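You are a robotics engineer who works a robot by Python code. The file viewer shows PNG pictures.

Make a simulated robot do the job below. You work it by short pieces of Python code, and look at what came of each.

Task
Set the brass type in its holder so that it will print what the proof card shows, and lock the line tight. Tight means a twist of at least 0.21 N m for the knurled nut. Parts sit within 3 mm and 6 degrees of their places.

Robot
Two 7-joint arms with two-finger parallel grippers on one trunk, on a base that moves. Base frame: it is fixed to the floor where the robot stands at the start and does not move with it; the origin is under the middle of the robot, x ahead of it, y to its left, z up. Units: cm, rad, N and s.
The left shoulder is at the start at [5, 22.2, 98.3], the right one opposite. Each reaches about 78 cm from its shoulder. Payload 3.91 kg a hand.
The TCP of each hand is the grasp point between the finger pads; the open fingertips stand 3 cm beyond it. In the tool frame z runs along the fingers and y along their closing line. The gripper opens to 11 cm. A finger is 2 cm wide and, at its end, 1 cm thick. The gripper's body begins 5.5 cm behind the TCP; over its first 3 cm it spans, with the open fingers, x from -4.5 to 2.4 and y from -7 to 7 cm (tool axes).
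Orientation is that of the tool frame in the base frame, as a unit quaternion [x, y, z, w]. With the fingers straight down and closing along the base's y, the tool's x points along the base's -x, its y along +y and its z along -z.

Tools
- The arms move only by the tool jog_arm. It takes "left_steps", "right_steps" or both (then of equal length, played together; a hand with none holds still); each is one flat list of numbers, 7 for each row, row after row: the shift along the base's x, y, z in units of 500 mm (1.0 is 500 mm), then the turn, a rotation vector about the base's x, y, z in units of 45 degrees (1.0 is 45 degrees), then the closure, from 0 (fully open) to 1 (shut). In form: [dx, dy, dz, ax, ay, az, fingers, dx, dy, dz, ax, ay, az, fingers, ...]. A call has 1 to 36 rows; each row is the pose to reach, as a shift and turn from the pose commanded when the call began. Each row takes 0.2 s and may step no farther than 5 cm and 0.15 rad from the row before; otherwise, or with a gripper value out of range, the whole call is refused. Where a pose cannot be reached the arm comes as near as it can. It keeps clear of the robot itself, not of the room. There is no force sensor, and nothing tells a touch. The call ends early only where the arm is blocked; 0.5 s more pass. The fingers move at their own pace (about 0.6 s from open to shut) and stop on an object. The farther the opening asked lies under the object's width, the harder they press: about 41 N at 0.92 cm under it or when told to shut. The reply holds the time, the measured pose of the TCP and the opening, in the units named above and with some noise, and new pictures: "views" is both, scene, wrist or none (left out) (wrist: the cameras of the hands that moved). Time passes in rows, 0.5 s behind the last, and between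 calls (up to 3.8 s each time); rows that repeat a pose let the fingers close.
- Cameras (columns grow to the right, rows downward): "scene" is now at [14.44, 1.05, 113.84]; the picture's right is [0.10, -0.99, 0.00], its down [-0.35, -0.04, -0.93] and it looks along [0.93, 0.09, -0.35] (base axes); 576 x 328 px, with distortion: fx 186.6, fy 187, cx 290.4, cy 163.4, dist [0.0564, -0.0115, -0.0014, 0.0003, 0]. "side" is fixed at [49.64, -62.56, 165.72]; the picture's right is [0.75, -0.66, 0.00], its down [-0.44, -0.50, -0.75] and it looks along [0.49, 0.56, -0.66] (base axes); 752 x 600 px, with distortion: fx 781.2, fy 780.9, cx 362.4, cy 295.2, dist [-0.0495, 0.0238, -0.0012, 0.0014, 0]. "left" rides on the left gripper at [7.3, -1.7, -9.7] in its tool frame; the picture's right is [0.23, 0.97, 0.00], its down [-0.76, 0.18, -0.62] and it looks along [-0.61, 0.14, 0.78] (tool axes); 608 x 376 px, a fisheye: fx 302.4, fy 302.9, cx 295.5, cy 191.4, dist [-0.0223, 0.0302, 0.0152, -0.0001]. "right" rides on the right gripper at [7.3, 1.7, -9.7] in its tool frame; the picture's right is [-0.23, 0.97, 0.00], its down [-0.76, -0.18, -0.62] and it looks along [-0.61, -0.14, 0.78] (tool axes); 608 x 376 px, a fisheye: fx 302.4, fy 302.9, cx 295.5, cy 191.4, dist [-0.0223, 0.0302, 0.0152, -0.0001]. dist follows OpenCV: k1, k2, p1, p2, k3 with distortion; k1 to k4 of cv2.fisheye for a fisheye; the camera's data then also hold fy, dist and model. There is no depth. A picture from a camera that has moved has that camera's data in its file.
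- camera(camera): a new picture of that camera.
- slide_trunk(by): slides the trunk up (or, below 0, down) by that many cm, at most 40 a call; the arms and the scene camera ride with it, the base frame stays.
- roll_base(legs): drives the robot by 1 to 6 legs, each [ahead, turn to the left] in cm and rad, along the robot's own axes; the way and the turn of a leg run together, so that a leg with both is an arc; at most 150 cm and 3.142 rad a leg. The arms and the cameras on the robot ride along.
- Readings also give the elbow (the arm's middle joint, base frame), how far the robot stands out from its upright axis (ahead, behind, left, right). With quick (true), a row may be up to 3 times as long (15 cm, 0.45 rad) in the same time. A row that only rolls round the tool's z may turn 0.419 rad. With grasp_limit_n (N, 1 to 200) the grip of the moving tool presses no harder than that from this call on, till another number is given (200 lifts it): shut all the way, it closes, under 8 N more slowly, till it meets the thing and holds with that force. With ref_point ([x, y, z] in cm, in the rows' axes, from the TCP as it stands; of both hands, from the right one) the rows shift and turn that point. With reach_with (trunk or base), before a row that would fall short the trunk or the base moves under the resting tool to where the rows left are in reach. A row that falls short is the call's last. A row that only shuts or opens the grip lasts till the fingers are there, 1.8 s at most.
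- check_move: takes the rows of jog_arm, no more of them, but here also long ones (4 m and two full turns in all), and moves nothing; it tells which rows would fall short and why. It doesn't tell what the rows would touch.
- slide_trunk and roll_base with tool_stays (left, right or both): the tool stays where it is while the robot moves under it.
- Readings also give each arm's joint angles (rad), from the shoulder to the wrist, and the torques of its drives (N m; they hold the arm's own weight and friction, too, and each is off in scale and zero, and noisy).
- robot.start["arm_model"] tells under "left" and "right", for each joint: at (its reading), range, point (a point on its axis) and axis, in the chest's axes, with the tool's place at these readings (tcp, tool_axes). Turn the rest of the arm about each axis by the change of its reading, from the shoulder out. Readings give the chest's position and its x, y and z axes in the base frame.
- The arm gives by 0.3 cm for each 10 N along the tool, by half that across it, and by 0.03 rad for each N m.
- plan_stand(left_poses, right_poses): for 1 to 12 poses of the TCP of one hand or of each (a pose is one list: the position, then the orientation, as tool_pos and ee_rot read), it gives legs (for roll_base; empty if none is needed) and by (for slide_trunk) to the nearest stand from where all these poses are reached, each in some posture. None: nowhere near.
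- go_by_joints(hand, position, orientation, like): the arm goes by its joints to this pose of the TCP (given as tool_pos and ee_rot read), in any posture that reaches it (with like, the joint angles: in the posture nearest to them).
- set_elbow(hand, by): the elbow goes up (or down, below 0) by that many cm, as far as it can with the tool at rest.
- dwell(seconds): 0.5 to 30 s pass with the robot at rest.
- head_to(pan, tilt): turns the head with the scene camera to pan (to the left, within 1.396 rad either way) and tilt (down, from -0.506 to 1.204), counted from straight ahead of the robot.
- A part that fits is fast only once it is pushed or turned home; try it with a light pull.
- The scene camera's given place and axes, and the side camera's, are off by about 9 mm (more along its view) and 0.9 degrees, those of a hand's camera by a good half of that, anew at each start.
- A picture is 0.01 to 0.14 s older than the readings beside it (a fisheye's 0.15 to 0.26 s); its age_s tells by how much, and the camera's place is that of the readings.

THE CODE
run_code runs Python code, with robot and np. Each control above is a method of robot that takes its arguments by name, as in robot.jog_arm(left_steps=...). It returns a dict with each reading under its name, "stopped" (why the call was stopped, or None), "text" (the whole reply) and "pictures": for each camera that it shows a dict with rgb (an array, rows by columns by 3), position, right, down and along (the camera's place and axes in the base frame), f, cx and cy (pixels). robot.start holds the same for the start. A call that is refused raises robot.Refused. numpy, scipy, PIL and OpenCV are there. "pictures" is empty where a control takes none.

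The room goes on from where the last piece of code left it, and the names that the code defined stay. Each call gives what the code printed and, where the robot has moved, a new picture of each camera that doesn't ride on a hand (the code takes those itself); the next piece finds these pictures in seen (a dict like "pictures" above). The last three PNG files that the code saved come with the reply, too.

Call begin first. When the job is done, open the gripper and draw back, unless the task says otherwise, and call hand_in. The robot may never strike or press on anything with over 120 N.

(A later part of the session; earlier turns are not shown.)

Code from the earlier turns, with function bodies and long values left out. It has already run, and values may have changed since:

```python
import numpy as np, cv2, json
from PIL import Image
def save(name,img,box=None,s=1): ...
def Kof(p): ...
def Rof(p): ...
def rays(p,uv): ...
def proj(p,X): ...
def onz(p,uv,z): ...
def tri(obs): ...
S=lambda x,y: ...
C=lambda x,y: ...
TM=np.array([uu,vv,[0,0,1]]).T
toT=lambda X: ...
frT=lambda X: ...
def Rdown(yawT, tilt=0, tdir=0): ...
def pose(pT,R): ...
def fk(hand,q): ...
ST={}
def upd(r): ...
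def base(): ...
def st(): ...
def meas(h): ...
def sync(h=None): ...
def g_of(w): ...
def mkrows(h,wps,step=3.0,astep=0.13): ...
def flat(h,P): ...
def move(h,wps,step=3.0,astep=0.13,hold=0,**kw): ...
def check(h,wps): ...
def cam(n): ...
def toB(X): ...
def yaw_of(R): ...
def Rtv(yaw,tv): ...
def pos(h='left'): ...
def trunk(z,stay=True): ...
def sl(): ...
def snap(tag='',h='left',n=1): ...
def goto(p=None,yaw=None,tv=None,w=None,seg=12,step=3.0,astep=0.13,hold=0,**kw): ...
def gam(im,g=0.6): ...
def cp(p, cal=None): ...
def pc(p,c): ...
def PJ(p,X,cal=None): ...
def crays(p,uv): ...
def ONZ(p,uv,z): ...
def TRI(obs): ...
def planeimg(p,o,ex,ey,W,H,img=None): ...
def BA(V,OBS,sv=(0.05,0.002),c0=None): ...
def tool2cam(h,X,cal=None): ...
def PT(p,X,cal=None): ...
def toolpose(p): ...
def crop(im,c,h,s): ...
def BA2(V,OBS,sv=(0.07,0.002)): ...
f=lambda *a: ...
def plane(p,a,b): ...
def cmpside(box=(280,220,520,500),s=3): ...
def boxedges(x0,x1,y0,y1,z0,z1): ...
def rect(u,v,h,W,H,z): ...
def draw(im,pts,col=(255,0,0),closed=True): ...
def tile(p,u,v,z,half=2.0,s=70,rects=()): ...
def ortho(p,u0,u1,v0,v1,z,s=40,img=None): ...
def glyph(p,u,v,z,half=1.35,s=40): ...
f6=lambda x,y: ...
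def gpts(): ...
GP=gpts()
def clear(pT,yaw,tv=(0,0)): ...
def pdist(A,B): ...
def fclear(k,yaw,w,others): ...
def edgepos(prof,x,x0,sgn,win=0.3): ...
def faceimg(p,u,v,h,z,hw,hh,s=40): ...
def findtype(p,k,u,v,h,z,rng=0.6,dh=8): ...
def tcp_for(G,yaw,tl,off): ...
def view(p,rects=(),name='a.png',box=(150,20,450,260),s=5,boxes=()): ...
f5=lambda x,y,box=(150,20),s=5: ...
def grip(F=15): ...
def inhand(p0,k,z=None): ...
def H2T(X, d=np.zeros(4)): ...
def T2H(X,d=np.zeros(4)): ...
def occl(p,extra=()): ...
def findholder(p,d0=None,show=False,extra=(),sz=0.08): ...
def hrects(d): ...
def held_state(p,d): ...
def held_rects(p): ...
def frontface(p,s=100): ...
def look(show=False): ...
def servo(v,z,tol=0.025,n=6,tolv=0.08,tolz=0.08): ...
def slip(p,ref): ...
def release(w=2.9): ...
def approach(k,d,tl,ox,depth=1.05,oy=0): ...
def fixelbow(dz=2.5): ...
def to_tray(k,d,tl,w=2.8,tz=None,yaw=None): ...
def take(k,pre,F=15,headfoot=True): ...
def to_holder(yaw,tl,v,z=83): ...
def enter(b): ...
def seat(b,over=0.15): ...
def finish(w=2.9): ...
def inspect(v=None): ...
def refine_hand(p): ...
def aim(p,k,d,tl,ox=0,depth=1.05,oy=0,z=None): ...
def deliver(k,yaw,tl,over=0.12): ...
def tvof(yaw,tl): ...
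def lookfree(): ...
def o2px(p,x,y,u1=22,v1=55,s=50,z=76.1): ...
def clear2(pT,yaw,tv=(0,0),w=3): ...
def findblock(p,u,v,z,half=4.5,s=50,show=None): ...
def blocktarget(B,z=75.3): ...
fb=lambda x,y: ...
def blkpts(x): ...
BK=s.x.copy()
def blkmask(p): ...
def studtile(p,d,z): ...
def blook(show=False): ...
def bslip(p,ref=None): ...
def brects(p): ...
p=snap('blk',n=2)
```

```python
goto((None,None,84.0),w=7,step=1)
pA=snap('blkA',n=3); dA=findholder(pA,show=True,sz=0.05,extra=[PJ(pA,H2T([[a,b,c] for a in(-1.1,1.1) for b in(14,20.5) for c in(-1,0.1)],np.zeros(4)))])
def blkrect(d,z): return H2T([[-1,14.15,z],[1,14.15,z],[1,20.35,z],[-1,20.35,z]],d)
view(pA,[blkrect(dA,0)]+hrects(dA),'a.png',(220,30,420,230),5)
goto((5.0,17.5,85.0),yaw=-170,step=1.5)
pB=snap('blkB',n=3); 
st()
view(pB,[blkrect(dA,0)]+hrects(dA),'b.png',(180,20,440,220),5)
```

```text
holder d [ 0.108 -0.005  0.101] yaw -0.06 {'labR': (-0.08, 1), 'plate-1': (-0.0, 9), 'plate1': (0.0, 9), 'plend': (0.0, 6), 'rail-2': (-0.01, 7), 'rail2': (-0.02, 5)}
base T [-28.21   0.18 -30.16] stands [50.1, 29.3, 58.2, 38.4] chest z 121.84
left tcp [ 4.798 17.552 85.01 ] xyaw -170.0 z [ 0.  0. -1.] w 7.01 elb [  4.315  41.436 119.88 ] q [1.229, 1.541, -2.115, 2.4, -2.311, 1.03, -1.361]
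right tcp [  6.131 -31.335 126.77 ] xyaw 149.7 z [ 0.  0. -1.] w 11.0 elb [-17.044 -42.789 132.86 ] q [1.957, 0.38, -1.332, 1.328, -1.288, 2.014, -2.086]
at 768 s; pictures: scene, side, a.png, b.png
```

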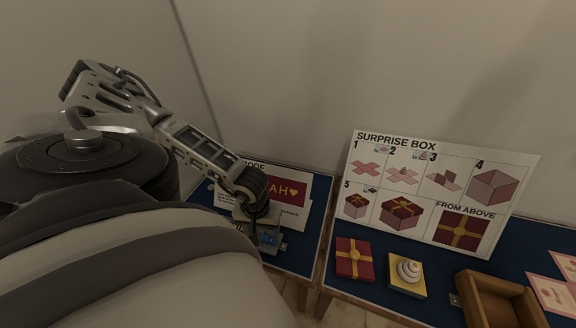

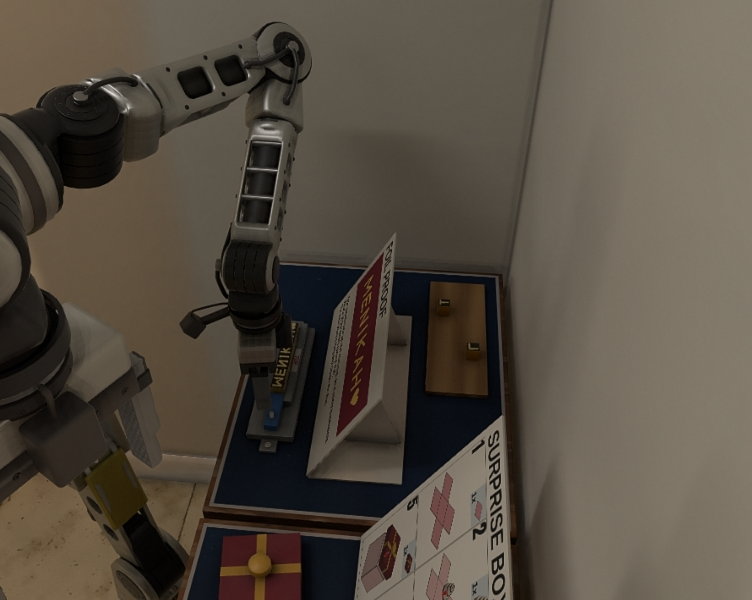

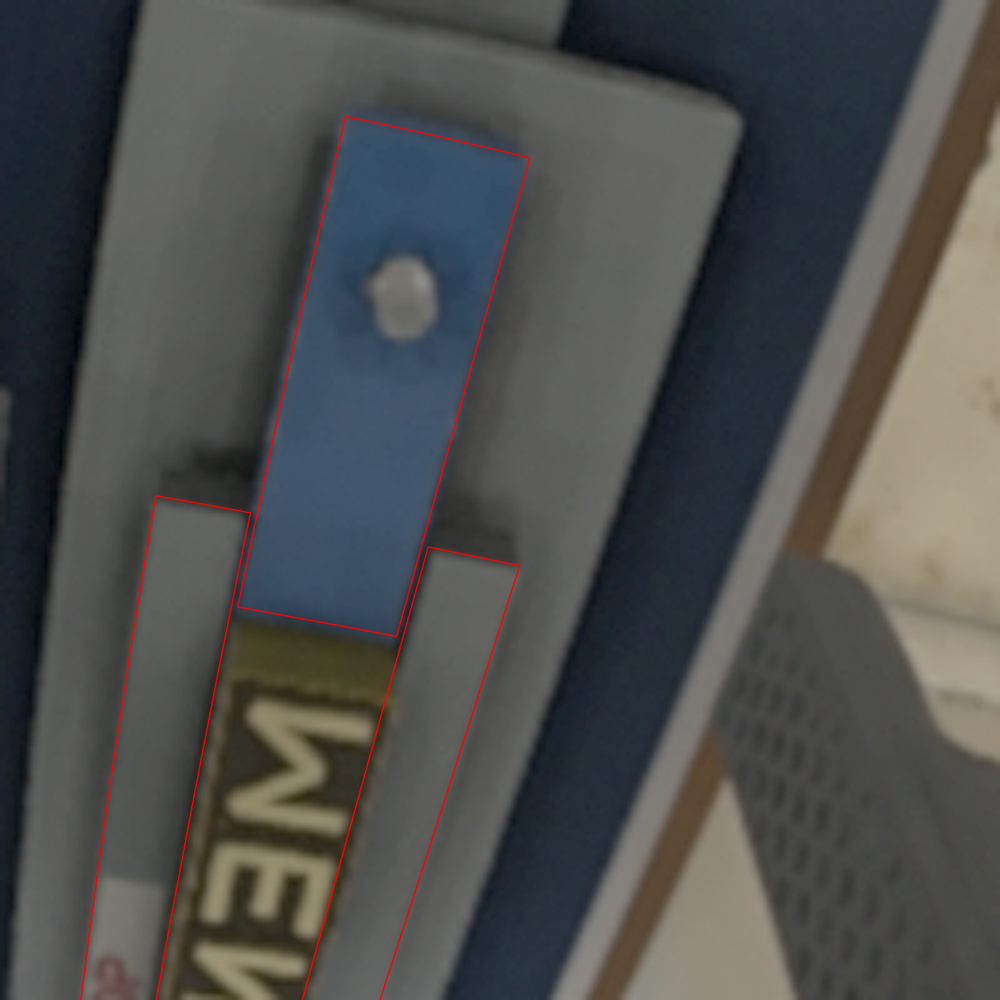

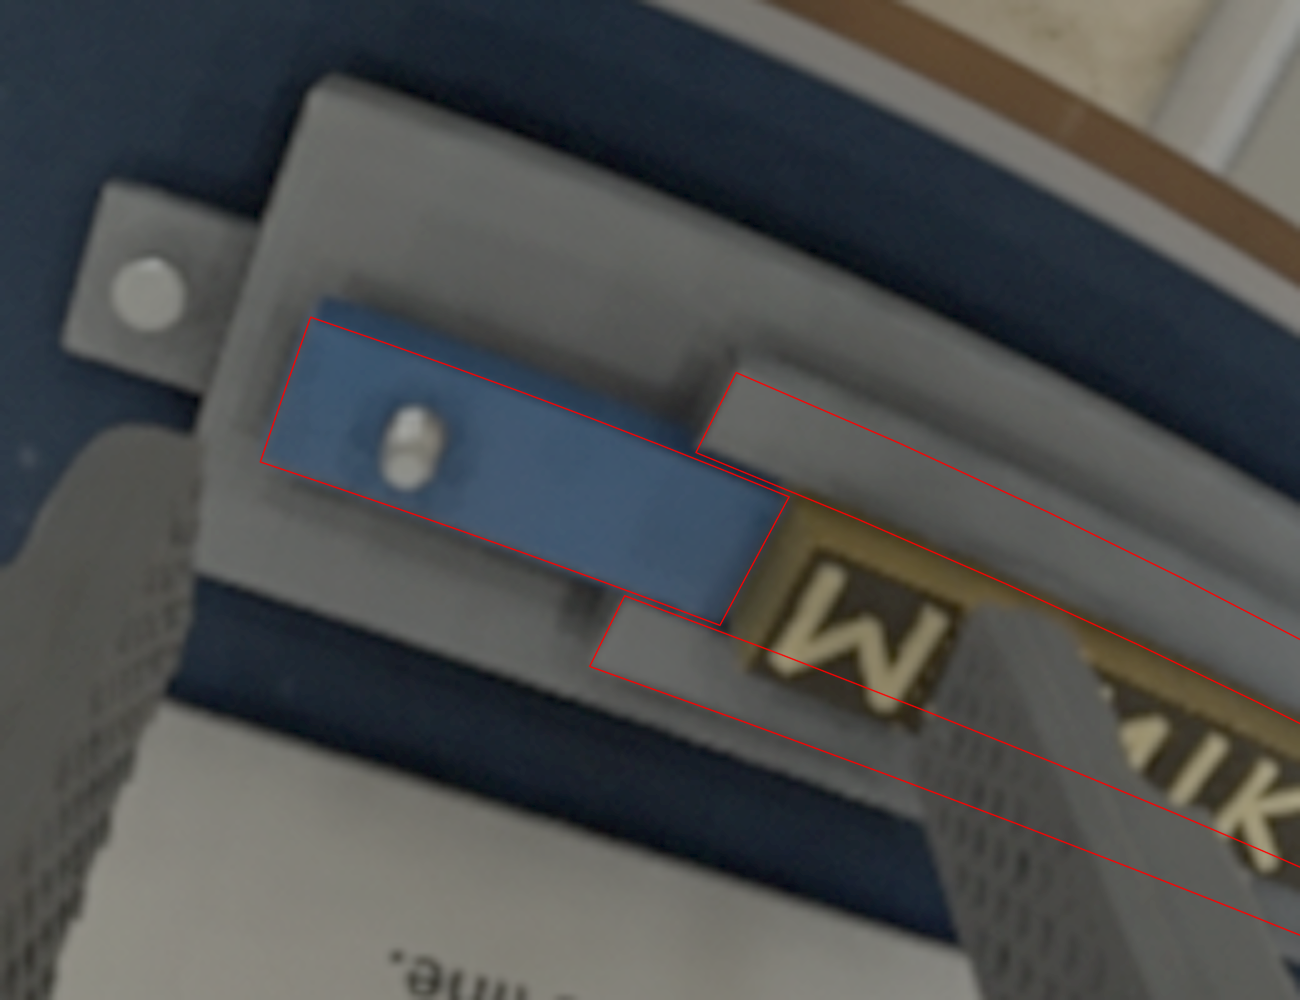

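```python
for y in(-93,-108,-123,-138,-153,-168,-183):
    print(y,clear2(np.array([18.45,47.4,78.3]),y,w=4.5),clear2(np.array([18.45,47.4,85]),y,w=4.5),clear2(np.array([14,46.5,86]),y,w=4.5))
print(GP.min(0),GP.max(0))
```

```text
-93 {'left': 2.5, 'card': 0.0} {'left': 2.5, 'card': 1.3} {'left': 3.4, 'card': 2.7}
-108 {'left': 2.5, 'card': 0.0} {'left': 2.5, 'card': 2.9} {'left': 3.4, 'card': 2.2}
-123 {'left': 2.5, 'card': 1.7} {'left': 2.5, 'card': 1.5} {'left': 3.4, 'card': 2.4}
-138 {'left': 1.8, 'card': 0.6} {'left': 1.8, 'card': 0.0} {'left': 2.7, 'card': 2.3}
-153 {'left': 1.5, 'card': 0.9} {'left': 1.5, 'card': 1.5} {'left': 2.4, 'card': 2.2}
-168 {'left': 1.5, 'card': 0.2} {'left': 1.5, 'card': 1.4} {'left': 2.4, 'card': 2.3}
-183 {'left': 1.8, 'card': 0.4} {'left': 1.8, 'card': 0.1} {'left': 2.7, 'card': 2.9}
[ -5.346  -6.    -19.   ] [10.535  6.    -5.5  ]
at 768 s; pictures: none, as the robot has not moved
```

```python
print(np.round(GP,1).tolist())
goto((5,18,89),yaw=-123,w=4.5,step=2.5)
goto((7,32,89),step=3)
trunk(116)
st()
goto((9,45,87),step=2.5)
st()
pN1=snap('nut1',n=2)
save('a.png',gam(pN1['rgb']),None,2)
```

```text
[[-2.4, -6.0, -5.5], [-2.4, -6.0, -11.0], [-2.4, 6.0, -5.5], [-2.4, 6.0, -11.0], [2.4, -6.0, -5.5], [2.4, -6.0, -11.0], [2.4, 6.0, -5.5], [2.4, 6.0, -11.0], [-4.5, -1.8, -6.0], [-4.5, -1.8, -11.0], [-4.5, 1.8, -6.0], [-4.5, 1.8, -11.0], [8.7, -2.4, -8.7], [8.7, -3.8, -9.6], [10.0, -0.7, -11.8], [6.2, -2.9, -10.8], [6.3, -2.1, -12.0], [6.6, -3.2, -11.7], [9.1, 0.2, -11.2], [10.3, -2.9, -10.4], [10.1, -1.7, -12.4], [6.3, -2.9, -10.4], [6.1, -2.4, -11.3], [10.1, -1.2, -9.7], [6.8, -2.2, -9.1], [9.7, -3.1, -9.5], [10.3, -0.8, -10.5], [8.0, -0.5, -9.1], [10.1, -0.6, -10.5], [6.3, -1.9, -9.8], [6.2, -1.3, -10.2], [9.4, -3.7, -11.9], [7.8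, -3.2, -9.0], [6.5, -0.7, -11.8], [10.0, -0.5, -10.2], [6.1, -1.8, -10.2], [9.4, -2.6, -9.0], [6.6, -2.8, -9.7], [8.4, 0.4, -10.7], [7.2, -2.6, -12.8], [6.4, -1.0, -10.0], [9.6, -2.7, -9.2], [7.9, 0.3, -11.5], [7.0, -1.5, -9.1], [8.6, -2.8, -13.0], [6.5, -1.3, -9.6], [8.0, -3.7, -9.5], [6.4, -2.9, -10.0], [6.1, -1.5, -11.5], [9.3, -2.6, -9.0], [9.2, -2.9, -9.0], [9.3, -0.7, -9.2], [9.9, -0.2, -10.7], [6.3, -2.1, -12.0], [6.2, -1.5, -11.7], [6.7, -3.5, -10.5], [8.9, 0.3, -10.9], [9.4, -0.4, -9.6], [6.3, -0.8, -10.6], [9.7, -0.6, -9.6], [8.7, -2.3, -13.1], [8.1, -3.3, -9.1], [7.6, -1.7, -13.1], [7.6, -1.9, -13.1], [8.9, -2.1, -13.1], [6.1, -1.4, -11.2], [7.7, -2.2, -8.7], [8.2, -1.8, -13.2], [10.0, -0.9, -9.8], [8.4, 0.2, -10.0], [9.2, -2.1, -13.0], [9.4, -3.9, -11.2], [7.9, -3.9, -9.8], [7.6, -3.3, -9.2], [7.6, 0.2, -10.4], [7.8, -3.8, -12.2], [10.5, -2.0, -11.5], [10.0, -3.3, -11.5], [7.2, -0.6, -12.4], [7.5, -3.9, -10.0], [10.3, -3.1, -10.5], [6.8, -2.5, -9.3], [8.4, 0.3, -11.6], [9.9, -2.4, -9.3], [8.3, -3.1, -12.8], [10.2, -1.9, -12.2], [6.9, -0.4, -12.0], [10.1, -0.5, -11.1], [7.5, -3.7, -12.1], [6.9, -0.8, -9.4], [7.1, -3.0, -12.5], [7.7, -4.0, -11.7], [10.2, -2.4, -9.7], [7.7, 0.3, -10.7], [8.0, 0.4, -11.2], [6.0, -1.5, -11.0], [9.8, -3.2, -9.8], [10.1, -3.3, -10.6], [7.6, 0.2, -11.5], [7.4, -3.9, -11.6], [8.3, -0.1, -12.3], [8.0, -3.9, -12.1], [10.4, -1.1, -11.5], [6.4, -3.3, -10.9], [8.4, -3.1, -12.9], [10.4, -1.2, -11.5], [8.1, -2.3, -13.2], [8.5, -3.6, -12.5], [7.3, -0.8, -12.7], [6.4, -1.1, -9.9], [6.4, -0.8, -11.5], [8.7, -3.8, -9.7], [10.2, -0.9, -10.0], [6.0, -1.7, -10.9], [7.8, -4.1, -10.7], [9.7, -2.8, -12.5], [9.8, -3.2, -9.7], [8.8, -4.0, -11.7], [6.5, -0.6, -10.2], [7.3, -3.9, -10.4], [10.4, -2.1, -10.0], [6.5, -1.6, -12.3], [8.7, -4.0, -10.0], [7.3,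 -0.4, -12.3], [8.8, -3.4, -9.2], [6.4, -3.1, -10.6], [10.5, -1.5, -11.3], [6.0, -2.2, -10.9], [9.9, -1.3, -12.4], [10.4, -2.3, -11.8], [10.5, -2.0, -11.5], [8.7, -0.4, -9.2], [7.1, -0.1, -10.1], [7.6, -3.3, -12.6], [8.6, -3.4, -12.6], [10.2, -1.0, -11.8], [9.2, -0.2, -12.2], [7.3, -0.3, -9.7], [8.6, -0.2, -12.5], [6.3, -3.1, -10.7], [6.9, -2.7, -12.6], [7.1, -3.8, -10.2], [10.2, -3.1, -11.4], [6.6, -0.4, -10.6], [10.2, -3.2, -10.5], [9.5, -2.9, -9.3], [7.2, -0.2, -12.0], [9.4, -3.3, -9.5], [6.2, -1.0, -10.6], [9.1, -2.1, -13.0], [6.4, -1.4, -12.0], [9.7, -0.1, -11.2], [6.8, -0.5, -9.8], [8.0, 0.3, -11.3], [6.6, -2.1, -9.3], [7.4, 0.0, -11.8], [10.3, -0.8, -11.2], [9.4, -3.4, -9.5], [8.1, -3.2, -9.0], [9.3, -1.2, -9.0], [9.7, -0.2, -11.6], [8.7, 0.4, -11.0], [9.0, -0.9, -8.9], [8.0, -2.8, -13.0], [6.9, -0.1, -11.0], [9.0, -3.1, -12.7], [7.0, -0.5, -9.6], [9.2, -4.0, -11.2], [8.0, -2.2, -13.2], [7.2, -2.1, -8.9], [8.6, 0.3, -11.5], [8.2, -4.2, -10.6], [9.0, 0.2, -11.5], [8.5, -3.1, -12.9], [7.3, -2.4, -8.9], [8.3, -4.2, -10.5], [8.7, -3.1, -8.9], [6.1, -2.1, -10.1], [6.7, -1.5, -9.3], [8.9, -4.0, -11.8], [10.5, -1.4, -10.9], [9.2, -0.4, -12.4], [7.2, -1.4, -12.9], [8.1, -0.1, -12.3], [9.7, -0.5, -12.1], [7.9, -1.0, -13.0], [6.7, -2.4, -9.3], [7.7, 0.3, -10.6], [8.2, 0.2, -10.0], [8.8, -2.3, -8.7], [9.3, -2.2, -12.9], [8.7, -3.2, -12.8], [7.8, -1.4, -8.7], [8.7, -0.7, -12.8], [8.2, -1.6, -8.6], [8.6, 0.0, -12.1], [8.9, -1.2, -13.0], [8.5, -2.3, -13.2], [10.0, -2.5, -12.4], [7.7, -1.7, -8.7], [8.0, -1.2, -8.7], [9.3, 0.0, -11.8], [9.6, -2.0, -9.0], [7.0, -2.9, -9.3], [7.2, -3.9, -10.5], [7.5, -0.3, -12.4], [7.4, 0.1, -11.5], [6.8, -3.5, -10.1], [7.1, -1.1, -12.7], [7.4, -1.8, -13.0], [9.5, -1.9, -12.8], [6.7, -3.6, -10.8], [5.4, 0.0, -19.0], [5.2, 1.6, -19.0], [4.5, 3.0, -19.0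], [3.4, 4.2, -19.0], [2.0, 5.0, -19.0], [0.4, 5.4, -19.0], [-1.2, 5.3, -19.0], [-2.7, 4.7, -19.0], [-4.0, 3.6, -19.0], [-4.9, 2.3, -19.0], [-5.3, 0.8, -19.0], [-5.3, -0.9, -19.0], [-4.8, -2.4, -19.0], [-3.9, -3.7, -19.0], [-2.6, -4.7, -19.0], [-1.1, -5.3, -19.0], [0.5, -5.4, -19.0], [2.0, -5.0, -19.0], [3.4, -4.2, -19.0], [4.5, -3.0, -19.0], [5.2, -1.5, -19.0]]
base T [-28.21   0.18 -30.16] stands [50.1, 29.3, 52.8, 38.5] chest z 116.24
left tcp [ 6.776 32.086 88.94 ] xyaw -122.9 z [-0.003 -0.    -1.   ] w 4.49 elb [-14.802  46.078 121.14 ] q [1.251, 2.251, -1.78, 2.363, -1.763, 1.108, -1.482]
right tcp [  6.088 -31.323 120.71 ] xyaw 149.7 z [ 0.  0. -1.] w 11.0 elb [-17.055 -43.079 127.11 ] q [1.951, 0.386, -1.337, 1.339, -1.288, 2.005, -2.084]
base T [-28.21   0.18 -30.16] stands [50.1, 29.3, 61.9, 38.5] chest z 115.92
left tcp [ 9.036 44.897 86.96 ] xyaw -122.9 z [-0.002 -0.003 -1.   ] w 4.49 elb [-15.899  46.47  120.45 ] q [1.29, 2.29, -1.857, 1.922, -1.557, 1.042, -2.016]
right tcp [  6.116 -31.322 120.66 ] xyaw 149.7 z [ 0.  0. -1.] w 11.0 elb [-17.034 -42.498 127.16 ] q [1.953, 0.384, -1.335, 1.335, -1.286, 2.007, -2.086]
at 777 s; pictures: scene, side, a.png
```

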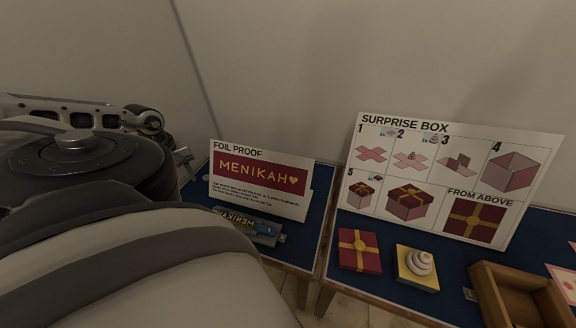

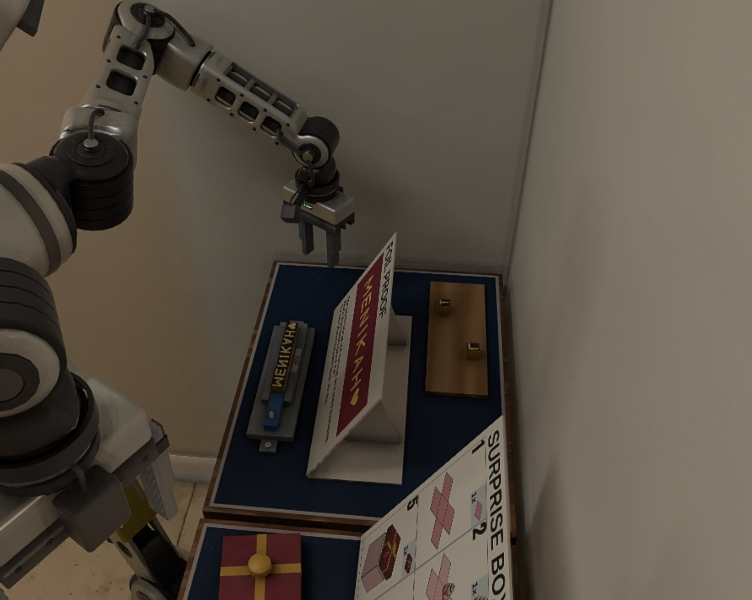

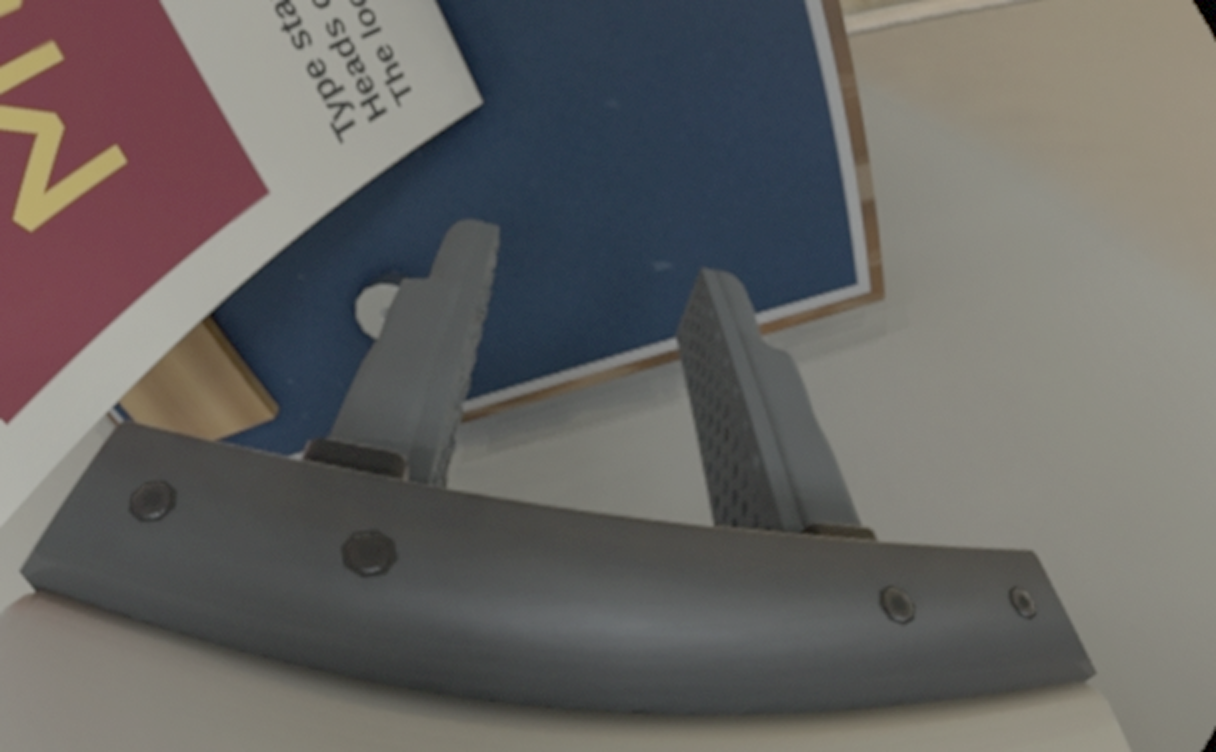

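```python
def boxpts(x0,x1,y0,y1,z0,z1,s=0.4):
    xs=np.linspace(x0,x1,int((x1-x0)/s)+2); ys=np.linspace(y0,y1,int((y1-y0)/s)+2); zs=np.linspace(z0,z1,int((z1-z0)/s)+2)
    G=np.array(np.meshgrid(xs,ys,zs)).reshape(3,-1).T
    m=(np.isin(G[:,0],[xs[0],xs[-1]])|np.isin(G[:,1],[ys[0],ys[-1]])|np.isin(G[:,2],[zs[0],zs[-1]])); return G[m]
GP2=np.r_[GP,boxpts(-2.4,2.4,-6,6,-11,-5.5),boxpts(-4.5,-2.4,-1.8,1.8,-11,-6),np.array([[4.2*np.cos(a),4.2*np.sin(a),z] for a in np.arange(0,6.3,.2) for z in(-12,-14,-16,-18)])]
def clear3(pT,yaw,tv=(0,0)):
    X=GP2@(TM.T@Rtv(yaw,np.array(tv,float))).T+pT
    a=np.array([12.5,75]); e=np.array([9.5,18]); t=np.clip((X[:,[0,2]]-a)@e/(e@e),0,1); dd=np.linalg.norm(X[:,[0,2]]-a-t[:,None]*e,axis=1); dc=np.hypot(dd,np.clip(X[:,1]-41.4,0,None)); i=dc.argmin()
    return round(float(55.3-X[:,1].max()),1),round(float(dc[i]),1),np.round(GP2[i],1).tolist()
for y in(-117,-123,-128,-133): print(y,clear3(np.array([18.45,47.4,78.3]),y))
for P in([13,47.4,84],[15,47.8,82],[16,48,80.5],[17,48,80],[18.45,47.4,80],[18.45,47.4,81],[18.45,48.2,80]): print(P,clear3(np.array(P),-123))
view(pN1,[[[12.5,41.4,75],[22,41.4,93],[22,30,93],[12.5,30,75]],[[18.45+1.4*np.cos(a),47.4+1.4*np.sin(a),76.1] for a in np.arange(0,6.28,.52)]],'a.png',(0,0,400,300),3)
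```

```text
-117 (2.5, 0.9, [7.5, -3.9, -10.0])
-123 (2.5, 1.7, [2.4, -4.8, -11.0])
-128 (2.3, 1.3, [2.4, -5.2, -11.0])
-133 (2.1, 0.9, [2.4, -5.2, -11.0])
[13, 47.4, 84] (2.5, 3.0, [1.6, -6.0, -5.5])
[15, 47.8, 82] (2.1, 1.2, [2.4, -6.0, -5.5])
[16, 48, 80.5] (1.9, 1.3, [2.4, -6.0, -8.2])
[17, 48, 80] (1.9, 1.3, [2.4, -6.0, -10.6])
[18.45, 47.4, 80] (2.5, 1.2, [2.4, -5.6, -11.0])
[18.45, 47.4, 81] (2.5, 1.0, [2.4, -6.0, -11.0])
[18.45, 48.2, 80] (1.7, 1.9, [2.4, -6.0, -11.0])
at 777 s; pictures: a.png
```

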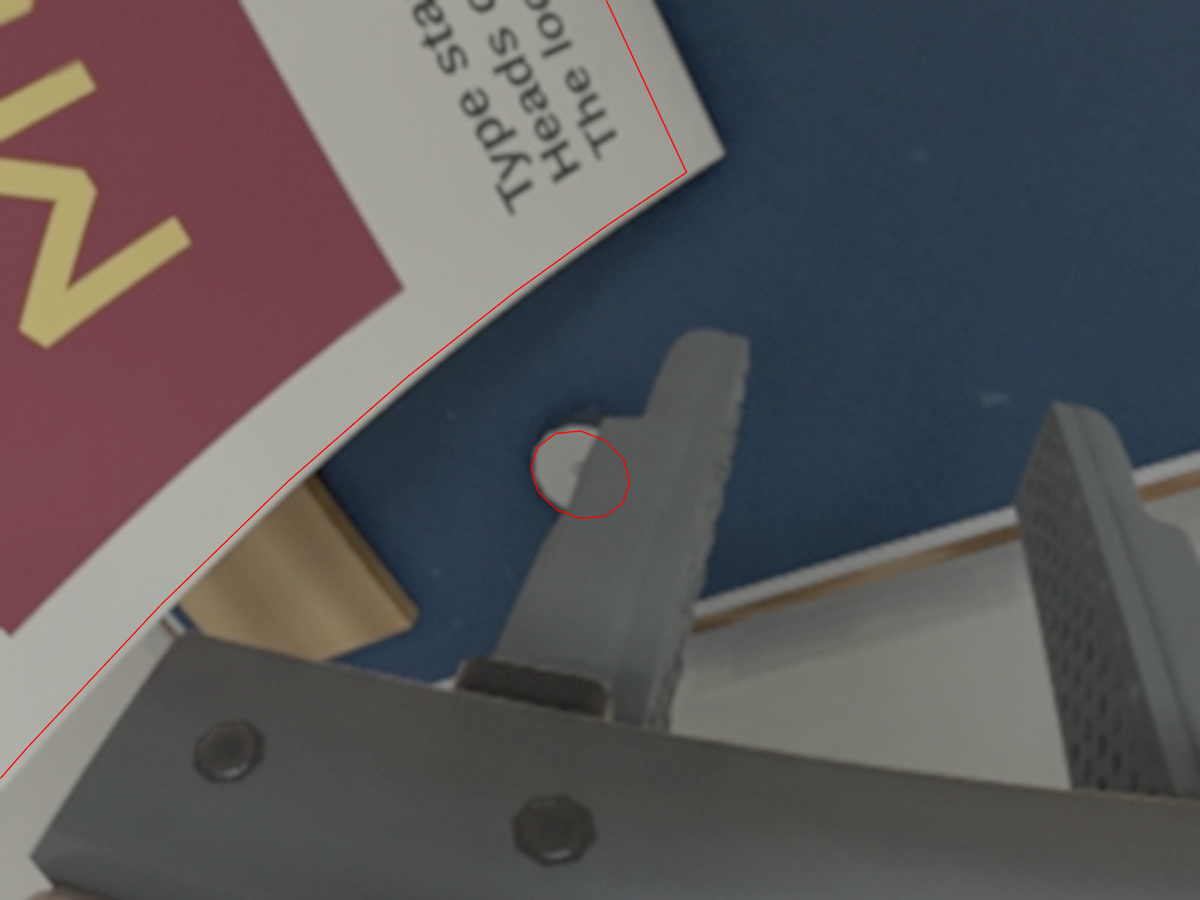

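```python
goto((12.5,47.8,84),w=6,step=1.5)
pN2=snap('nut2',n=3)
st()
save('a.png',gam(pN2['rgb']),None,2)
```

```text
base T [-28.21   0.18 -30.16] stands [50.1, 29.3, 66.3, 38.5] chest z 115.91
left tcp [12.723 47.819 83.93 ] xyaw -122.9 z [-0.002  0.001 -1.   ] w 5.95 elb [-11.754  46.712 118.54 ] q [1.356, 2.138, -1.95, 1.688, -1.508, 1.005, -2.108]
right tcp [  6.127 -31.237 120.72 ] xyaw 149.7 z [ 0.  0. -1.] w 11.0 elb [-16.978 -42.468 127.03 ] q [1.953, 0.384, -1.335, 1.335, -1.286, 2.007, -2.086]
at 779 s; pictures: scene, side, a.png
```

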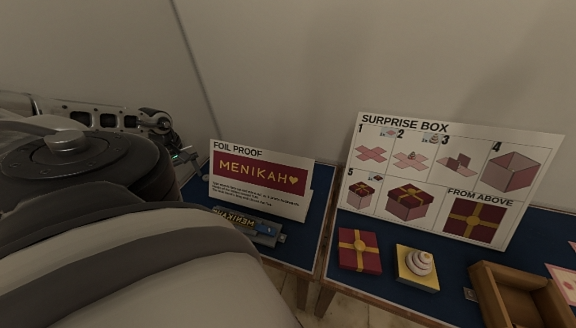

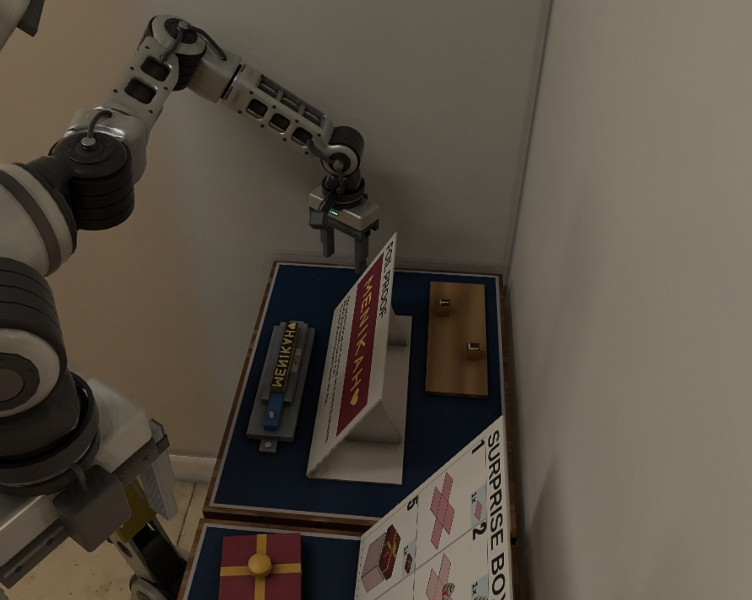

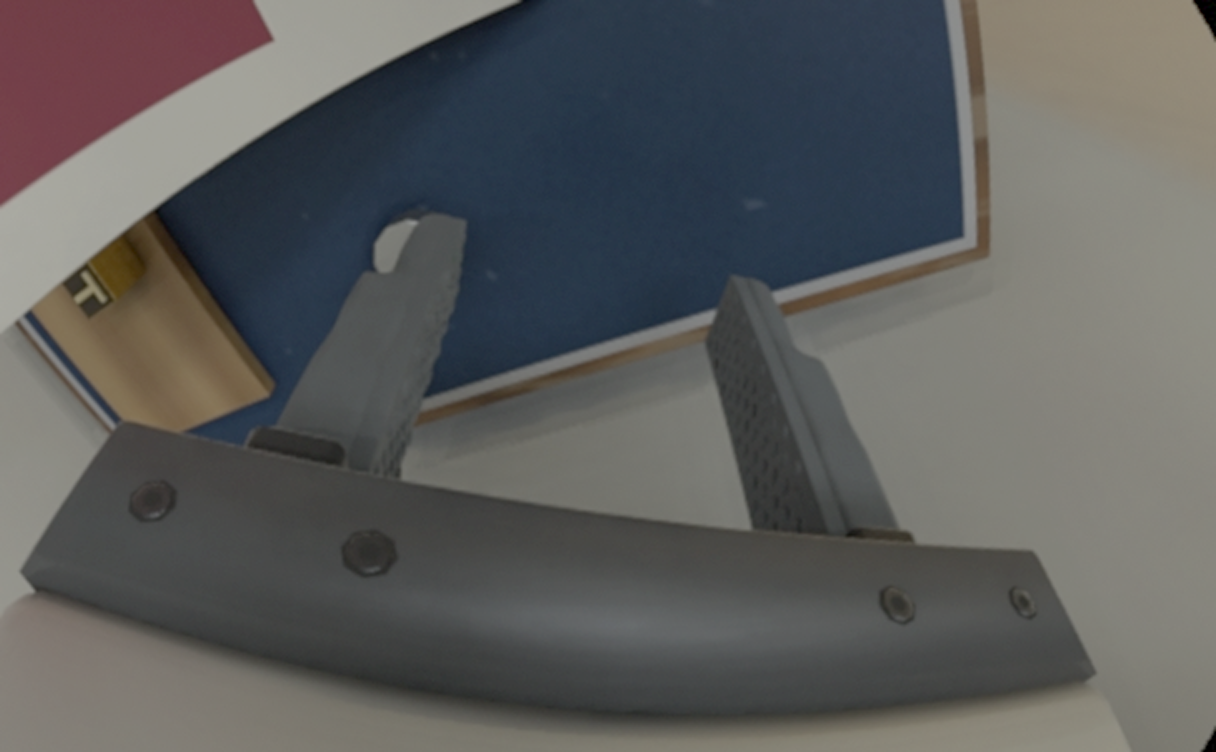

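```python
A,eA=TRI([(pN1,[134.0,95.8]),(pN2,[136.2,19.8])]); B,eB=TRI([(pN1,[241.2,50.3]),(pN2,[260.8,0.6])]); print(A,eA,B,eB)
# card plane
dirc=(A-B)[[0,2]]; dirc/=np.linalg.norm(dirc); print(dirc, np.degrees(np.arctan2(dirc[0],dirc[1])))
nrm=np.array([-dirc[1],0,dirc[0]])
def onplane(p,uv):
    R,t=cp(p); d=crays(p,uv)@R.T; return t+d*(((A-t)@nrm)/(d@nrm))[:,None]
print(onplane(pN1,[[0,262],[57,203],[106,157],[241,50]])); print(onplane(pN2,[[3,166],[78,105],[200,27]]))
print(onplane(pN1,[[3,211]]))
for y in(-123,-128,-133,-138):
    X=GP2@(TM.T@Rtv(y,np.zeros(2))).T+np.array([18.45,47.35,78.3]); dn=np.abs((X-A)@nrm+0.2)-0.2; dc=np.hypot(np.clip(dn,0,None),np.clip(X[:,1]-41.6,0,None)); i=dc.argmin(); print(y,dc[i],GP2[i], dc[:len(GP)][12:].min())
```

```text
[15.837 40.026 82.446] [0.021, 0.021] [12.424 41.598 71.557] [0.252, 0.252]
[0.299 0.954] 17.403543385244593
[[18.773 41.051 91.813]
 [17.804 41.245 88.721]
 [16.845 41.42  85.663]
 [12.316 41.78  71.214]]
[[17.787 41.537 88.668]
 [16.962 41.54  86.035]
 [14.812 41.422 79.175]]
[[18.349 39.898 90.462]]
-123 0.020176390831836366 [  7.146  -3.769 -10.217] 0.020176390831836366
-128 0.6830144452526277 [  6.831  -3.49  -10.121] 0.6830144452526277
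-133 0.8476666118066944 [  2.041  -4.999 -19.   ] 0.8476666118066944
-138 0.699552548894576 [  2.041  -4.999 -19.   ] 0.699552548894576
at 779 s; pictures: none, as the robot has not moved
```

```python
B=ONZ(pN1,[[241.2,50.3]],75.2)[0]; print(B)
dirc=(A-B)[[0,2]]; dirc/=np.linalg.norm(dirc); print(dirc, np.degrees(np.arctan2(dirc[0],dirc[1])))
nrm=np.array([-dirc[1],0,dirc[0]])
print(onplane(pN1,[[0,262],[57,203],[106,157],[241,50]])); print(onplane(pN2,[[3,166],[78,105],[200,27]])); print(onplane(pN1,[[3,211]]))
def clear4(P,y,tv=(0,0)):
    X=GP2@(TM.T@Rtv(y,np.array(tv,float))).T+np.array(P); dn=np.abs((X-A)@nrm+0.2)-0.2; dt=np.clip((X-A)[:,[0,2]]@dirc-12.3,0,None)
    dc=np.sqrt(np.clip(dn,0,None)**2+np.clip(X[:,1]-41.6,0,None)**2+dt**2); i=dc.argmin(); return round(55.3-X[:,1].max(),1),round(dc[i],2),np.round(GP2[i],1).tolist(),round(dc[12:len(GP)-21].min(),2)
for y in(-123,-128,-133,-138): print(y,clear4([18.45,47.35,78.3],y))
for y in(-93,-123,-153,-183):
  for tv in((10,0),(-10,0),(20,0),(-20,0),(30,0),(-30,0)):
    Rr=TM.T@Rtv(y,np.array(tv,float)); P=np.array([18.45,47.35,75.6])-Rr@[0,0,2.6]; print(y,tv,np.round(Rr[:,2],2),clear4(P,y,tv))
```

```text
[11.42 41.29 75.2 ]
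[0.52  0.854] 31.364134330405907
[[21.059 41.523 91.012]
 [19.128 41.566 87.846]
 [17.431 41.586 85.061]
 [11.423 41.264 75.205]]
[[19.143 41.552 87.87 ]
 [17.606 41.548 85.348]
 [14.48  41.425 80.22 ]]
[[20.186 40.109 89.581]]
-123 (np.float64(2.6), np.float64(1.26), [2.4, -5.2, -11.0], np.float64(1.55))
-128 (np.float64(2.4), np.float64(0.82), [2.4, -5.2, -11.0], np.float64(2.12))
-133 (np.float64(2.1), np.float64(0.41), [2.4, -5.6, -11.0], np.float64(2.68))
-138 (np.float64(1.9), np.float64(0.0), [2.4, -5.6, -11.0], np.float64(3.22))
-93 (10, 0) [ 0.17 -0.   -0.98] (np.float64(2.6), np.float64(0.0), [8.7, -3.8, -9.6], np.float64(0.0))
-93 (-10, 0) [-0.17  0.   -0.98] (np.float64(2.6), np.float64(0.0), [9.1, 0.2, -11.2], np.float64(0.0))
-93 (20, 0) [ 0.34 -0.   -0.94] (np.float64(2.6), np.float64(1.54), [8.1, -3.3, -9.1], np.float64(1.54))
-93 (-20, 0) [-0.34  0.   -0.94] (np.float64(2.6), np.float64(1.88), [8.6, 0.3, -11.5], np.float64(1.88))
-93 (30, 0) [ 0.5   0.   -0.87] (np.float64(2.6), np.float64(3.04), [2.4, -6.0, -7.1], np.float64(3.07))
-93 (-30, 0) [-0.5   0.   -0.87] (np.float64(2.6), np.float64(3.44), [3.5, 2.4, -14.0], np.float64(4.25))
-123 (10, 0) [ 0.17 -0.   -0.98] (np.float64(2.6), np.float64(0.47), [2.4, -6.0, -10.2], np.float64(3.05))
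-123 (-10, 0) [-0.17  0.   -0.98] (np.float64(2.6), np.float64(0.0), [6.2, -2.9, -10.8], np.float64(0.0))
-123 (20, 0) [ 0.34 -0.   -0.94] (np.float64(2.6), np.float64(0.47), [2.4, -6.0, -7.5], np.float64(4.29))
-123 (-20, 0) [-0.34  0.   -0.94] (np.float64(2.6), np.float64(0.0), [10.3, -2.9, -10.4], np.float64(0.0))
-123 (30, 0) [ 0.5   0.   -0.87] (np.float64(2.6), np.float64(0.47), [2.4, -6.0, -5.9], np.float64(5.19))
-123 (-30, 0) [-0.5   0.   -0.87] (np.float64(2.6), np.float64(0.0), [9.1, 0.2, -11.2], np.float64(0.0))
-153 (10, 0) [ 0.17 -0.   -0.98] (np.float64(1.5), np.float64(0.0), [1.2, -6.0, -7.9], np.float64(5.76))
-153 (-10, 0) [-0.17  0.   -0.98] (np.float64(1.5), np.float64(0.61), [2.4, -4.8, -11.0], np.float64(2.92))
-153 (20, 0) [ 0.34 -0.   -0.94] (np.float64(1.5), np.float64(0.0), [1.2, -6.0, -5.9], np.float64(6.56))
-153 (-20, 0) [-0.34  0.   -0.94] (np.float64(1.5), np.float64(0.99), [6.4, -3.1, -10.6], np.float64(0.99))
-153 (30, 0) [ 0.5   0.   -0.87] (np.float64(1.5), np.float64(0.29), [0.4, -6.0, -5.5], np.float64(6.89))
-153 (-30, 0) [-0.5   0.   -0.87] (np.float64(1.5), np.float64(0.0), [8.0, -3.7, -9.5], np.float64(0.0))
-183 (10, 0) [ 0.17 -0.   -0.98] (np.float64(1.8), np.float64(0.0), [-2.4, -6.0, -8.2], np.float64(8.06))
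-183 (-10, 0) [-0.17  0.   -0.98] (np.float64(1.8), np.float64(0.0), [2.4, -6.0, -5.5], np.float64(5.86))
-183 (20, 0) [ 0.34 -0.   -0.94] (np.float64(1.8), np.float64(0.0), [-2.4, -6.0, -6.3], np.float64(8.58))
-183 (-20, 0) [-0.34  0.   -0.94] (np.float64(1.8), np.float64(0.06), [2.4, -6.0, -11.0], np.float64(4.38))
-183 (30, 0) [ 0.5   0.   -0.87] (np.float64(1.8), np.float64(0.31), [-2.4, -5.6, -5.5], np.float64(8.68))
-183 (-30, 0) [-0.5   0.   -0.87] (np.float64(1.8), np.float64(2.36), [2.4, -6.0, -11.0], np.float64(2.91))
at 779 s; pictures: none, as the robot has not moved
```

```python
for P in([12.5,47.8,84],[12.5,48.2,80],[14,48.2,79.8],[15.5,48.2,79.7],[17,48.2,79.7],[18.45,48.2,79.7],[18.45,47.8,79],[18.45,47.5,78.3]): print(P,clear4(P,-122))
goto((12.5,48.1,80.2),yaw=-122,w=7,step=1.2)
goto((15.3,48.2,79.9),step=0.8)
pN3=snap('nut3',n=3); st()
save('a.png',gam(pN3['rgb']),None,2)
ps=cam('side'); save('b.png',gam(ps['rgb']),(270,130,450,330),5)
```

```text
[12.5, 47.8, 84] (np.float64(2.1), np.float64(3.34), [1.6, -6.0, -5.5], np.float64(9.47))
[12.5, 48.2, 80] (np.float64(1.7), np.float64(1.82), [2.4, -6.0, -5.5], np.float64(7.39))
[14, 48.2, 79.8] (np.float64(1.7), np.float64(1.39), [2.4, -6.0, -5.5], np.float64(6.0))
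[15.5, 48.2, 79.7] (np.float64(1.7), np.float64(1.39), [2.4, -6.0, -8.2], np.float64(4.67))
[17, 48.2, 79.7] (np.float64(1.7), np.float64(1.39), [2.4, -6.0, -10.6], np.float64(3.39))
[18.45, 48.2, 79.7] (np.float64(1.7), np.float64(1.6), [2.4, -6.0, -11.0], np.float64(2.15))
[18.45, 47.8, 79] (np.float64(2.1), np.float64(1.48), [2.4, -5.6, -11.0], np.float64(1.79))
[18.45, 47.5, 78.3] (np.float64(2.4), np.float64(1.42), [7.5, -3.9, -10.0], np.float64(1.42))
base T [-28.21   0.18 -30.16] stands [50.1, 29.3, 68.1, 38.4] chest z 115.71
left tcp [15.308 48.146 79.86 ] xyaw -121.9 z [-0.006  0.002 -1.   ] w 6.97 elb [ -7.119  46.307 116.29 ] q [1.407, 1.983, -2.089, 1.518, -1.447, 0.913, -2.122]
right tcp [  6.079 -31.451 120.51 ] xyaw 149.7 z [ 0.  0. -1.] w 11.0 elb [-17.178 -42.433 126.81 ] q [1.958, 0.38, -1.335, 1.326, -1.285, 2.012, -2.087]
at 783 s; pictures: scene, side, a.png, b.png
```

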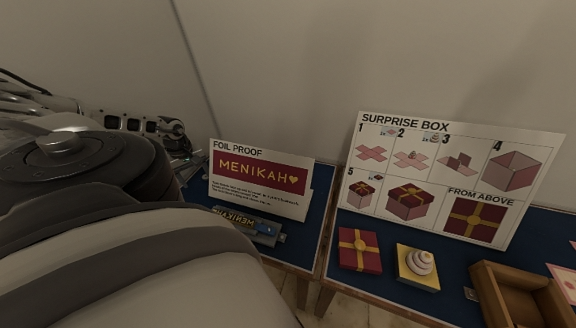

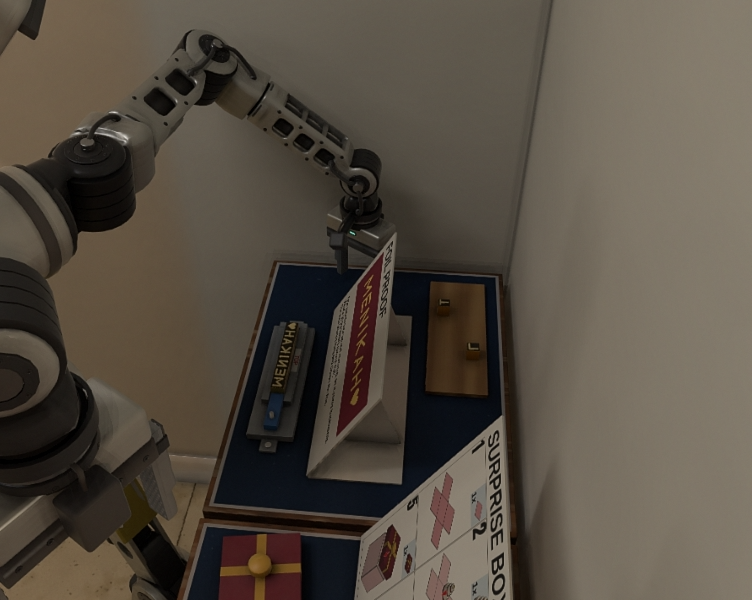

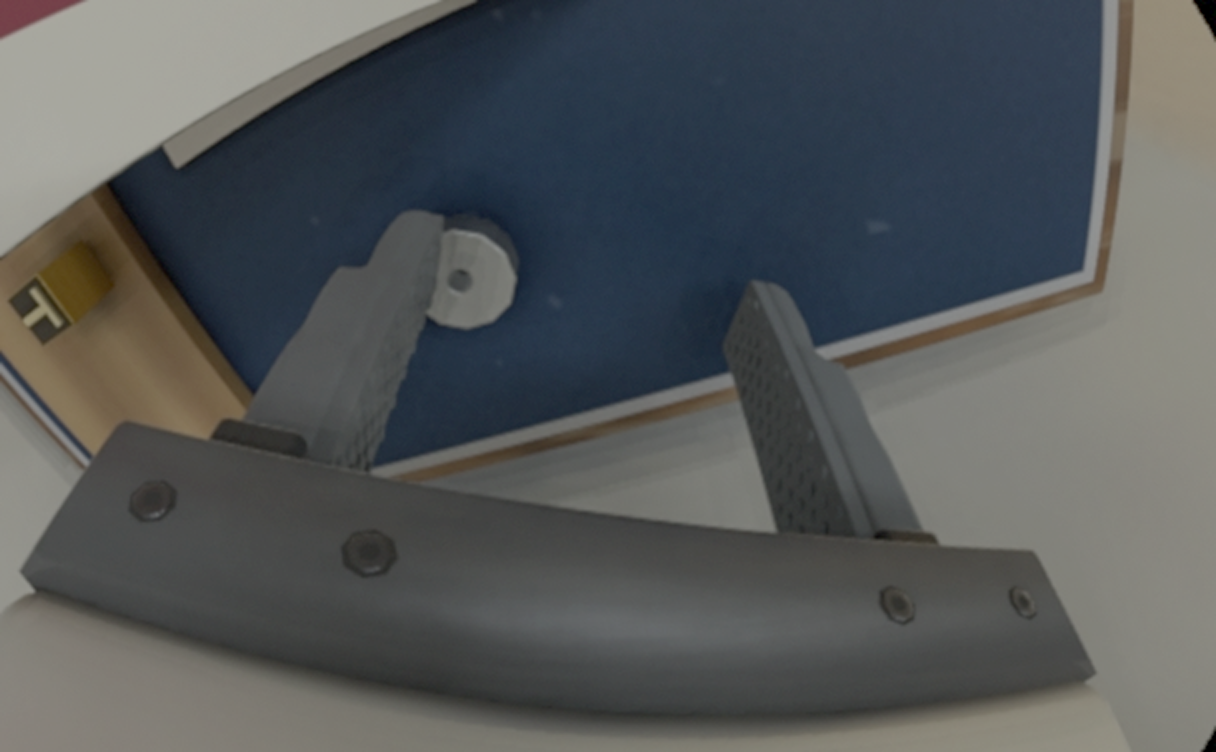

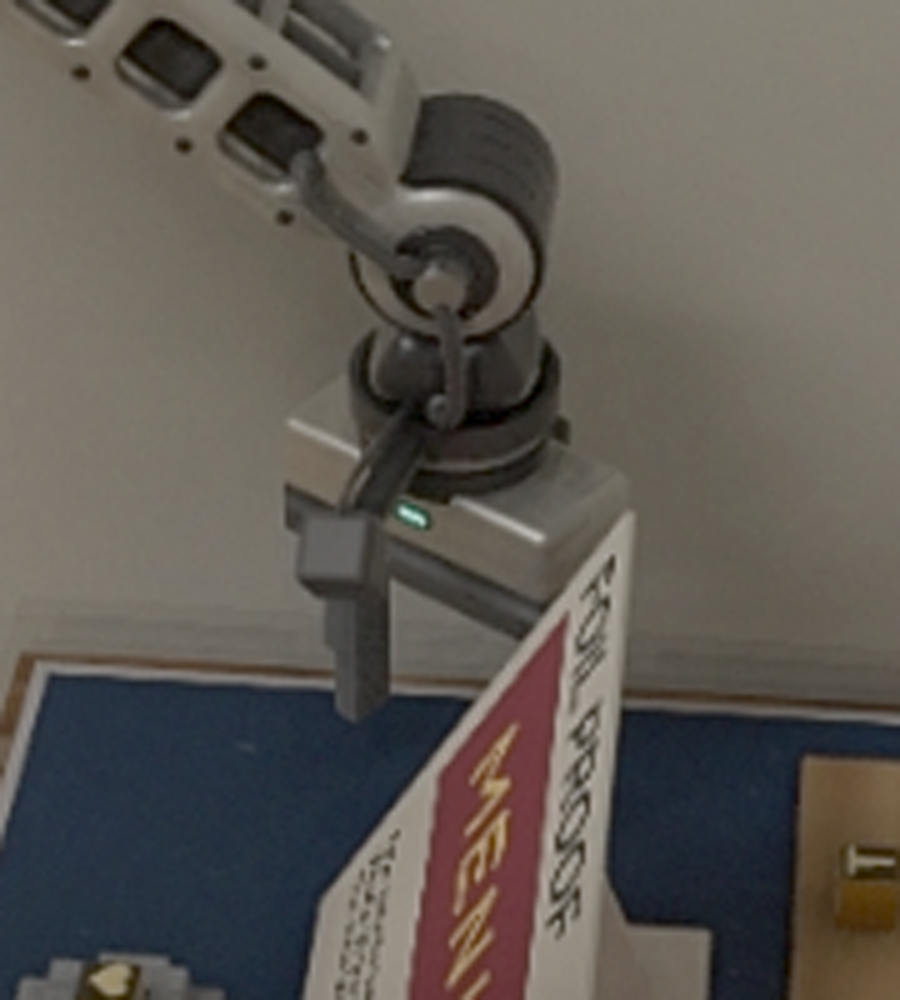

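```python
goto((17.2,48.1,79.7),step=0.6,w=6)
pN4=snap('nut4',n=3); st(); print(ST['left_joint torques'])
def nutpoly(c,ang,r=1.4): return np.array([[c[0]+r/np.cos(np.pi/12)*np.cos(a),c[1]+r/np.cos(np.pi/12)*np.sin(a),c[2]] for a in np.radians(ang+15+30*np.arange(12))])
ims=[]
for p in(pN3,pN4):
    im=gam(ortho(p,16.2,20.7,45.1,49.6,76.1,130)).copy(); P=nutpoly([18.45,47.4,76.1],-3); draw(im,np.c_[(49.6-P[:,1])*130,(20.7-P[:,0])*130]); ims.append(im)
Image.fromarray(np.hstack(ims)).save('a.png')
ps=cam('side'); save('b.png',gam(ps['rgb']),(270,130,450,330),5)
```

```text
base T [-28.21   0.18 -30.16] stands [50.1, 29.3, 69.0, 38.4] chest z 115.71
left tcp [17.354 48.1   79.64 ] xyaw -121.8 z [-0.006  0.002 -1.   ] w 6.05 elb [ -6.024  45.944 116.01 ] q [1.419, 1.922, -2.098, 1.454, -1.414, 0.92, -2.133]
right tcp [  6.079 -31.451 120.51 ] xyaw 149.7 z [ 0.  0. -1.] w 11.0 elb [-17.178 -42.433 126.81 ] q [1.958, 0.38, -1.335, 1.326, -1.285, 2.012, -2.087]
[0.12, 1.82, 5.78, -1.12, 0.02, -0.06, -0.08]
at 786 s; pictures: scene, side, a.png, b.png
```

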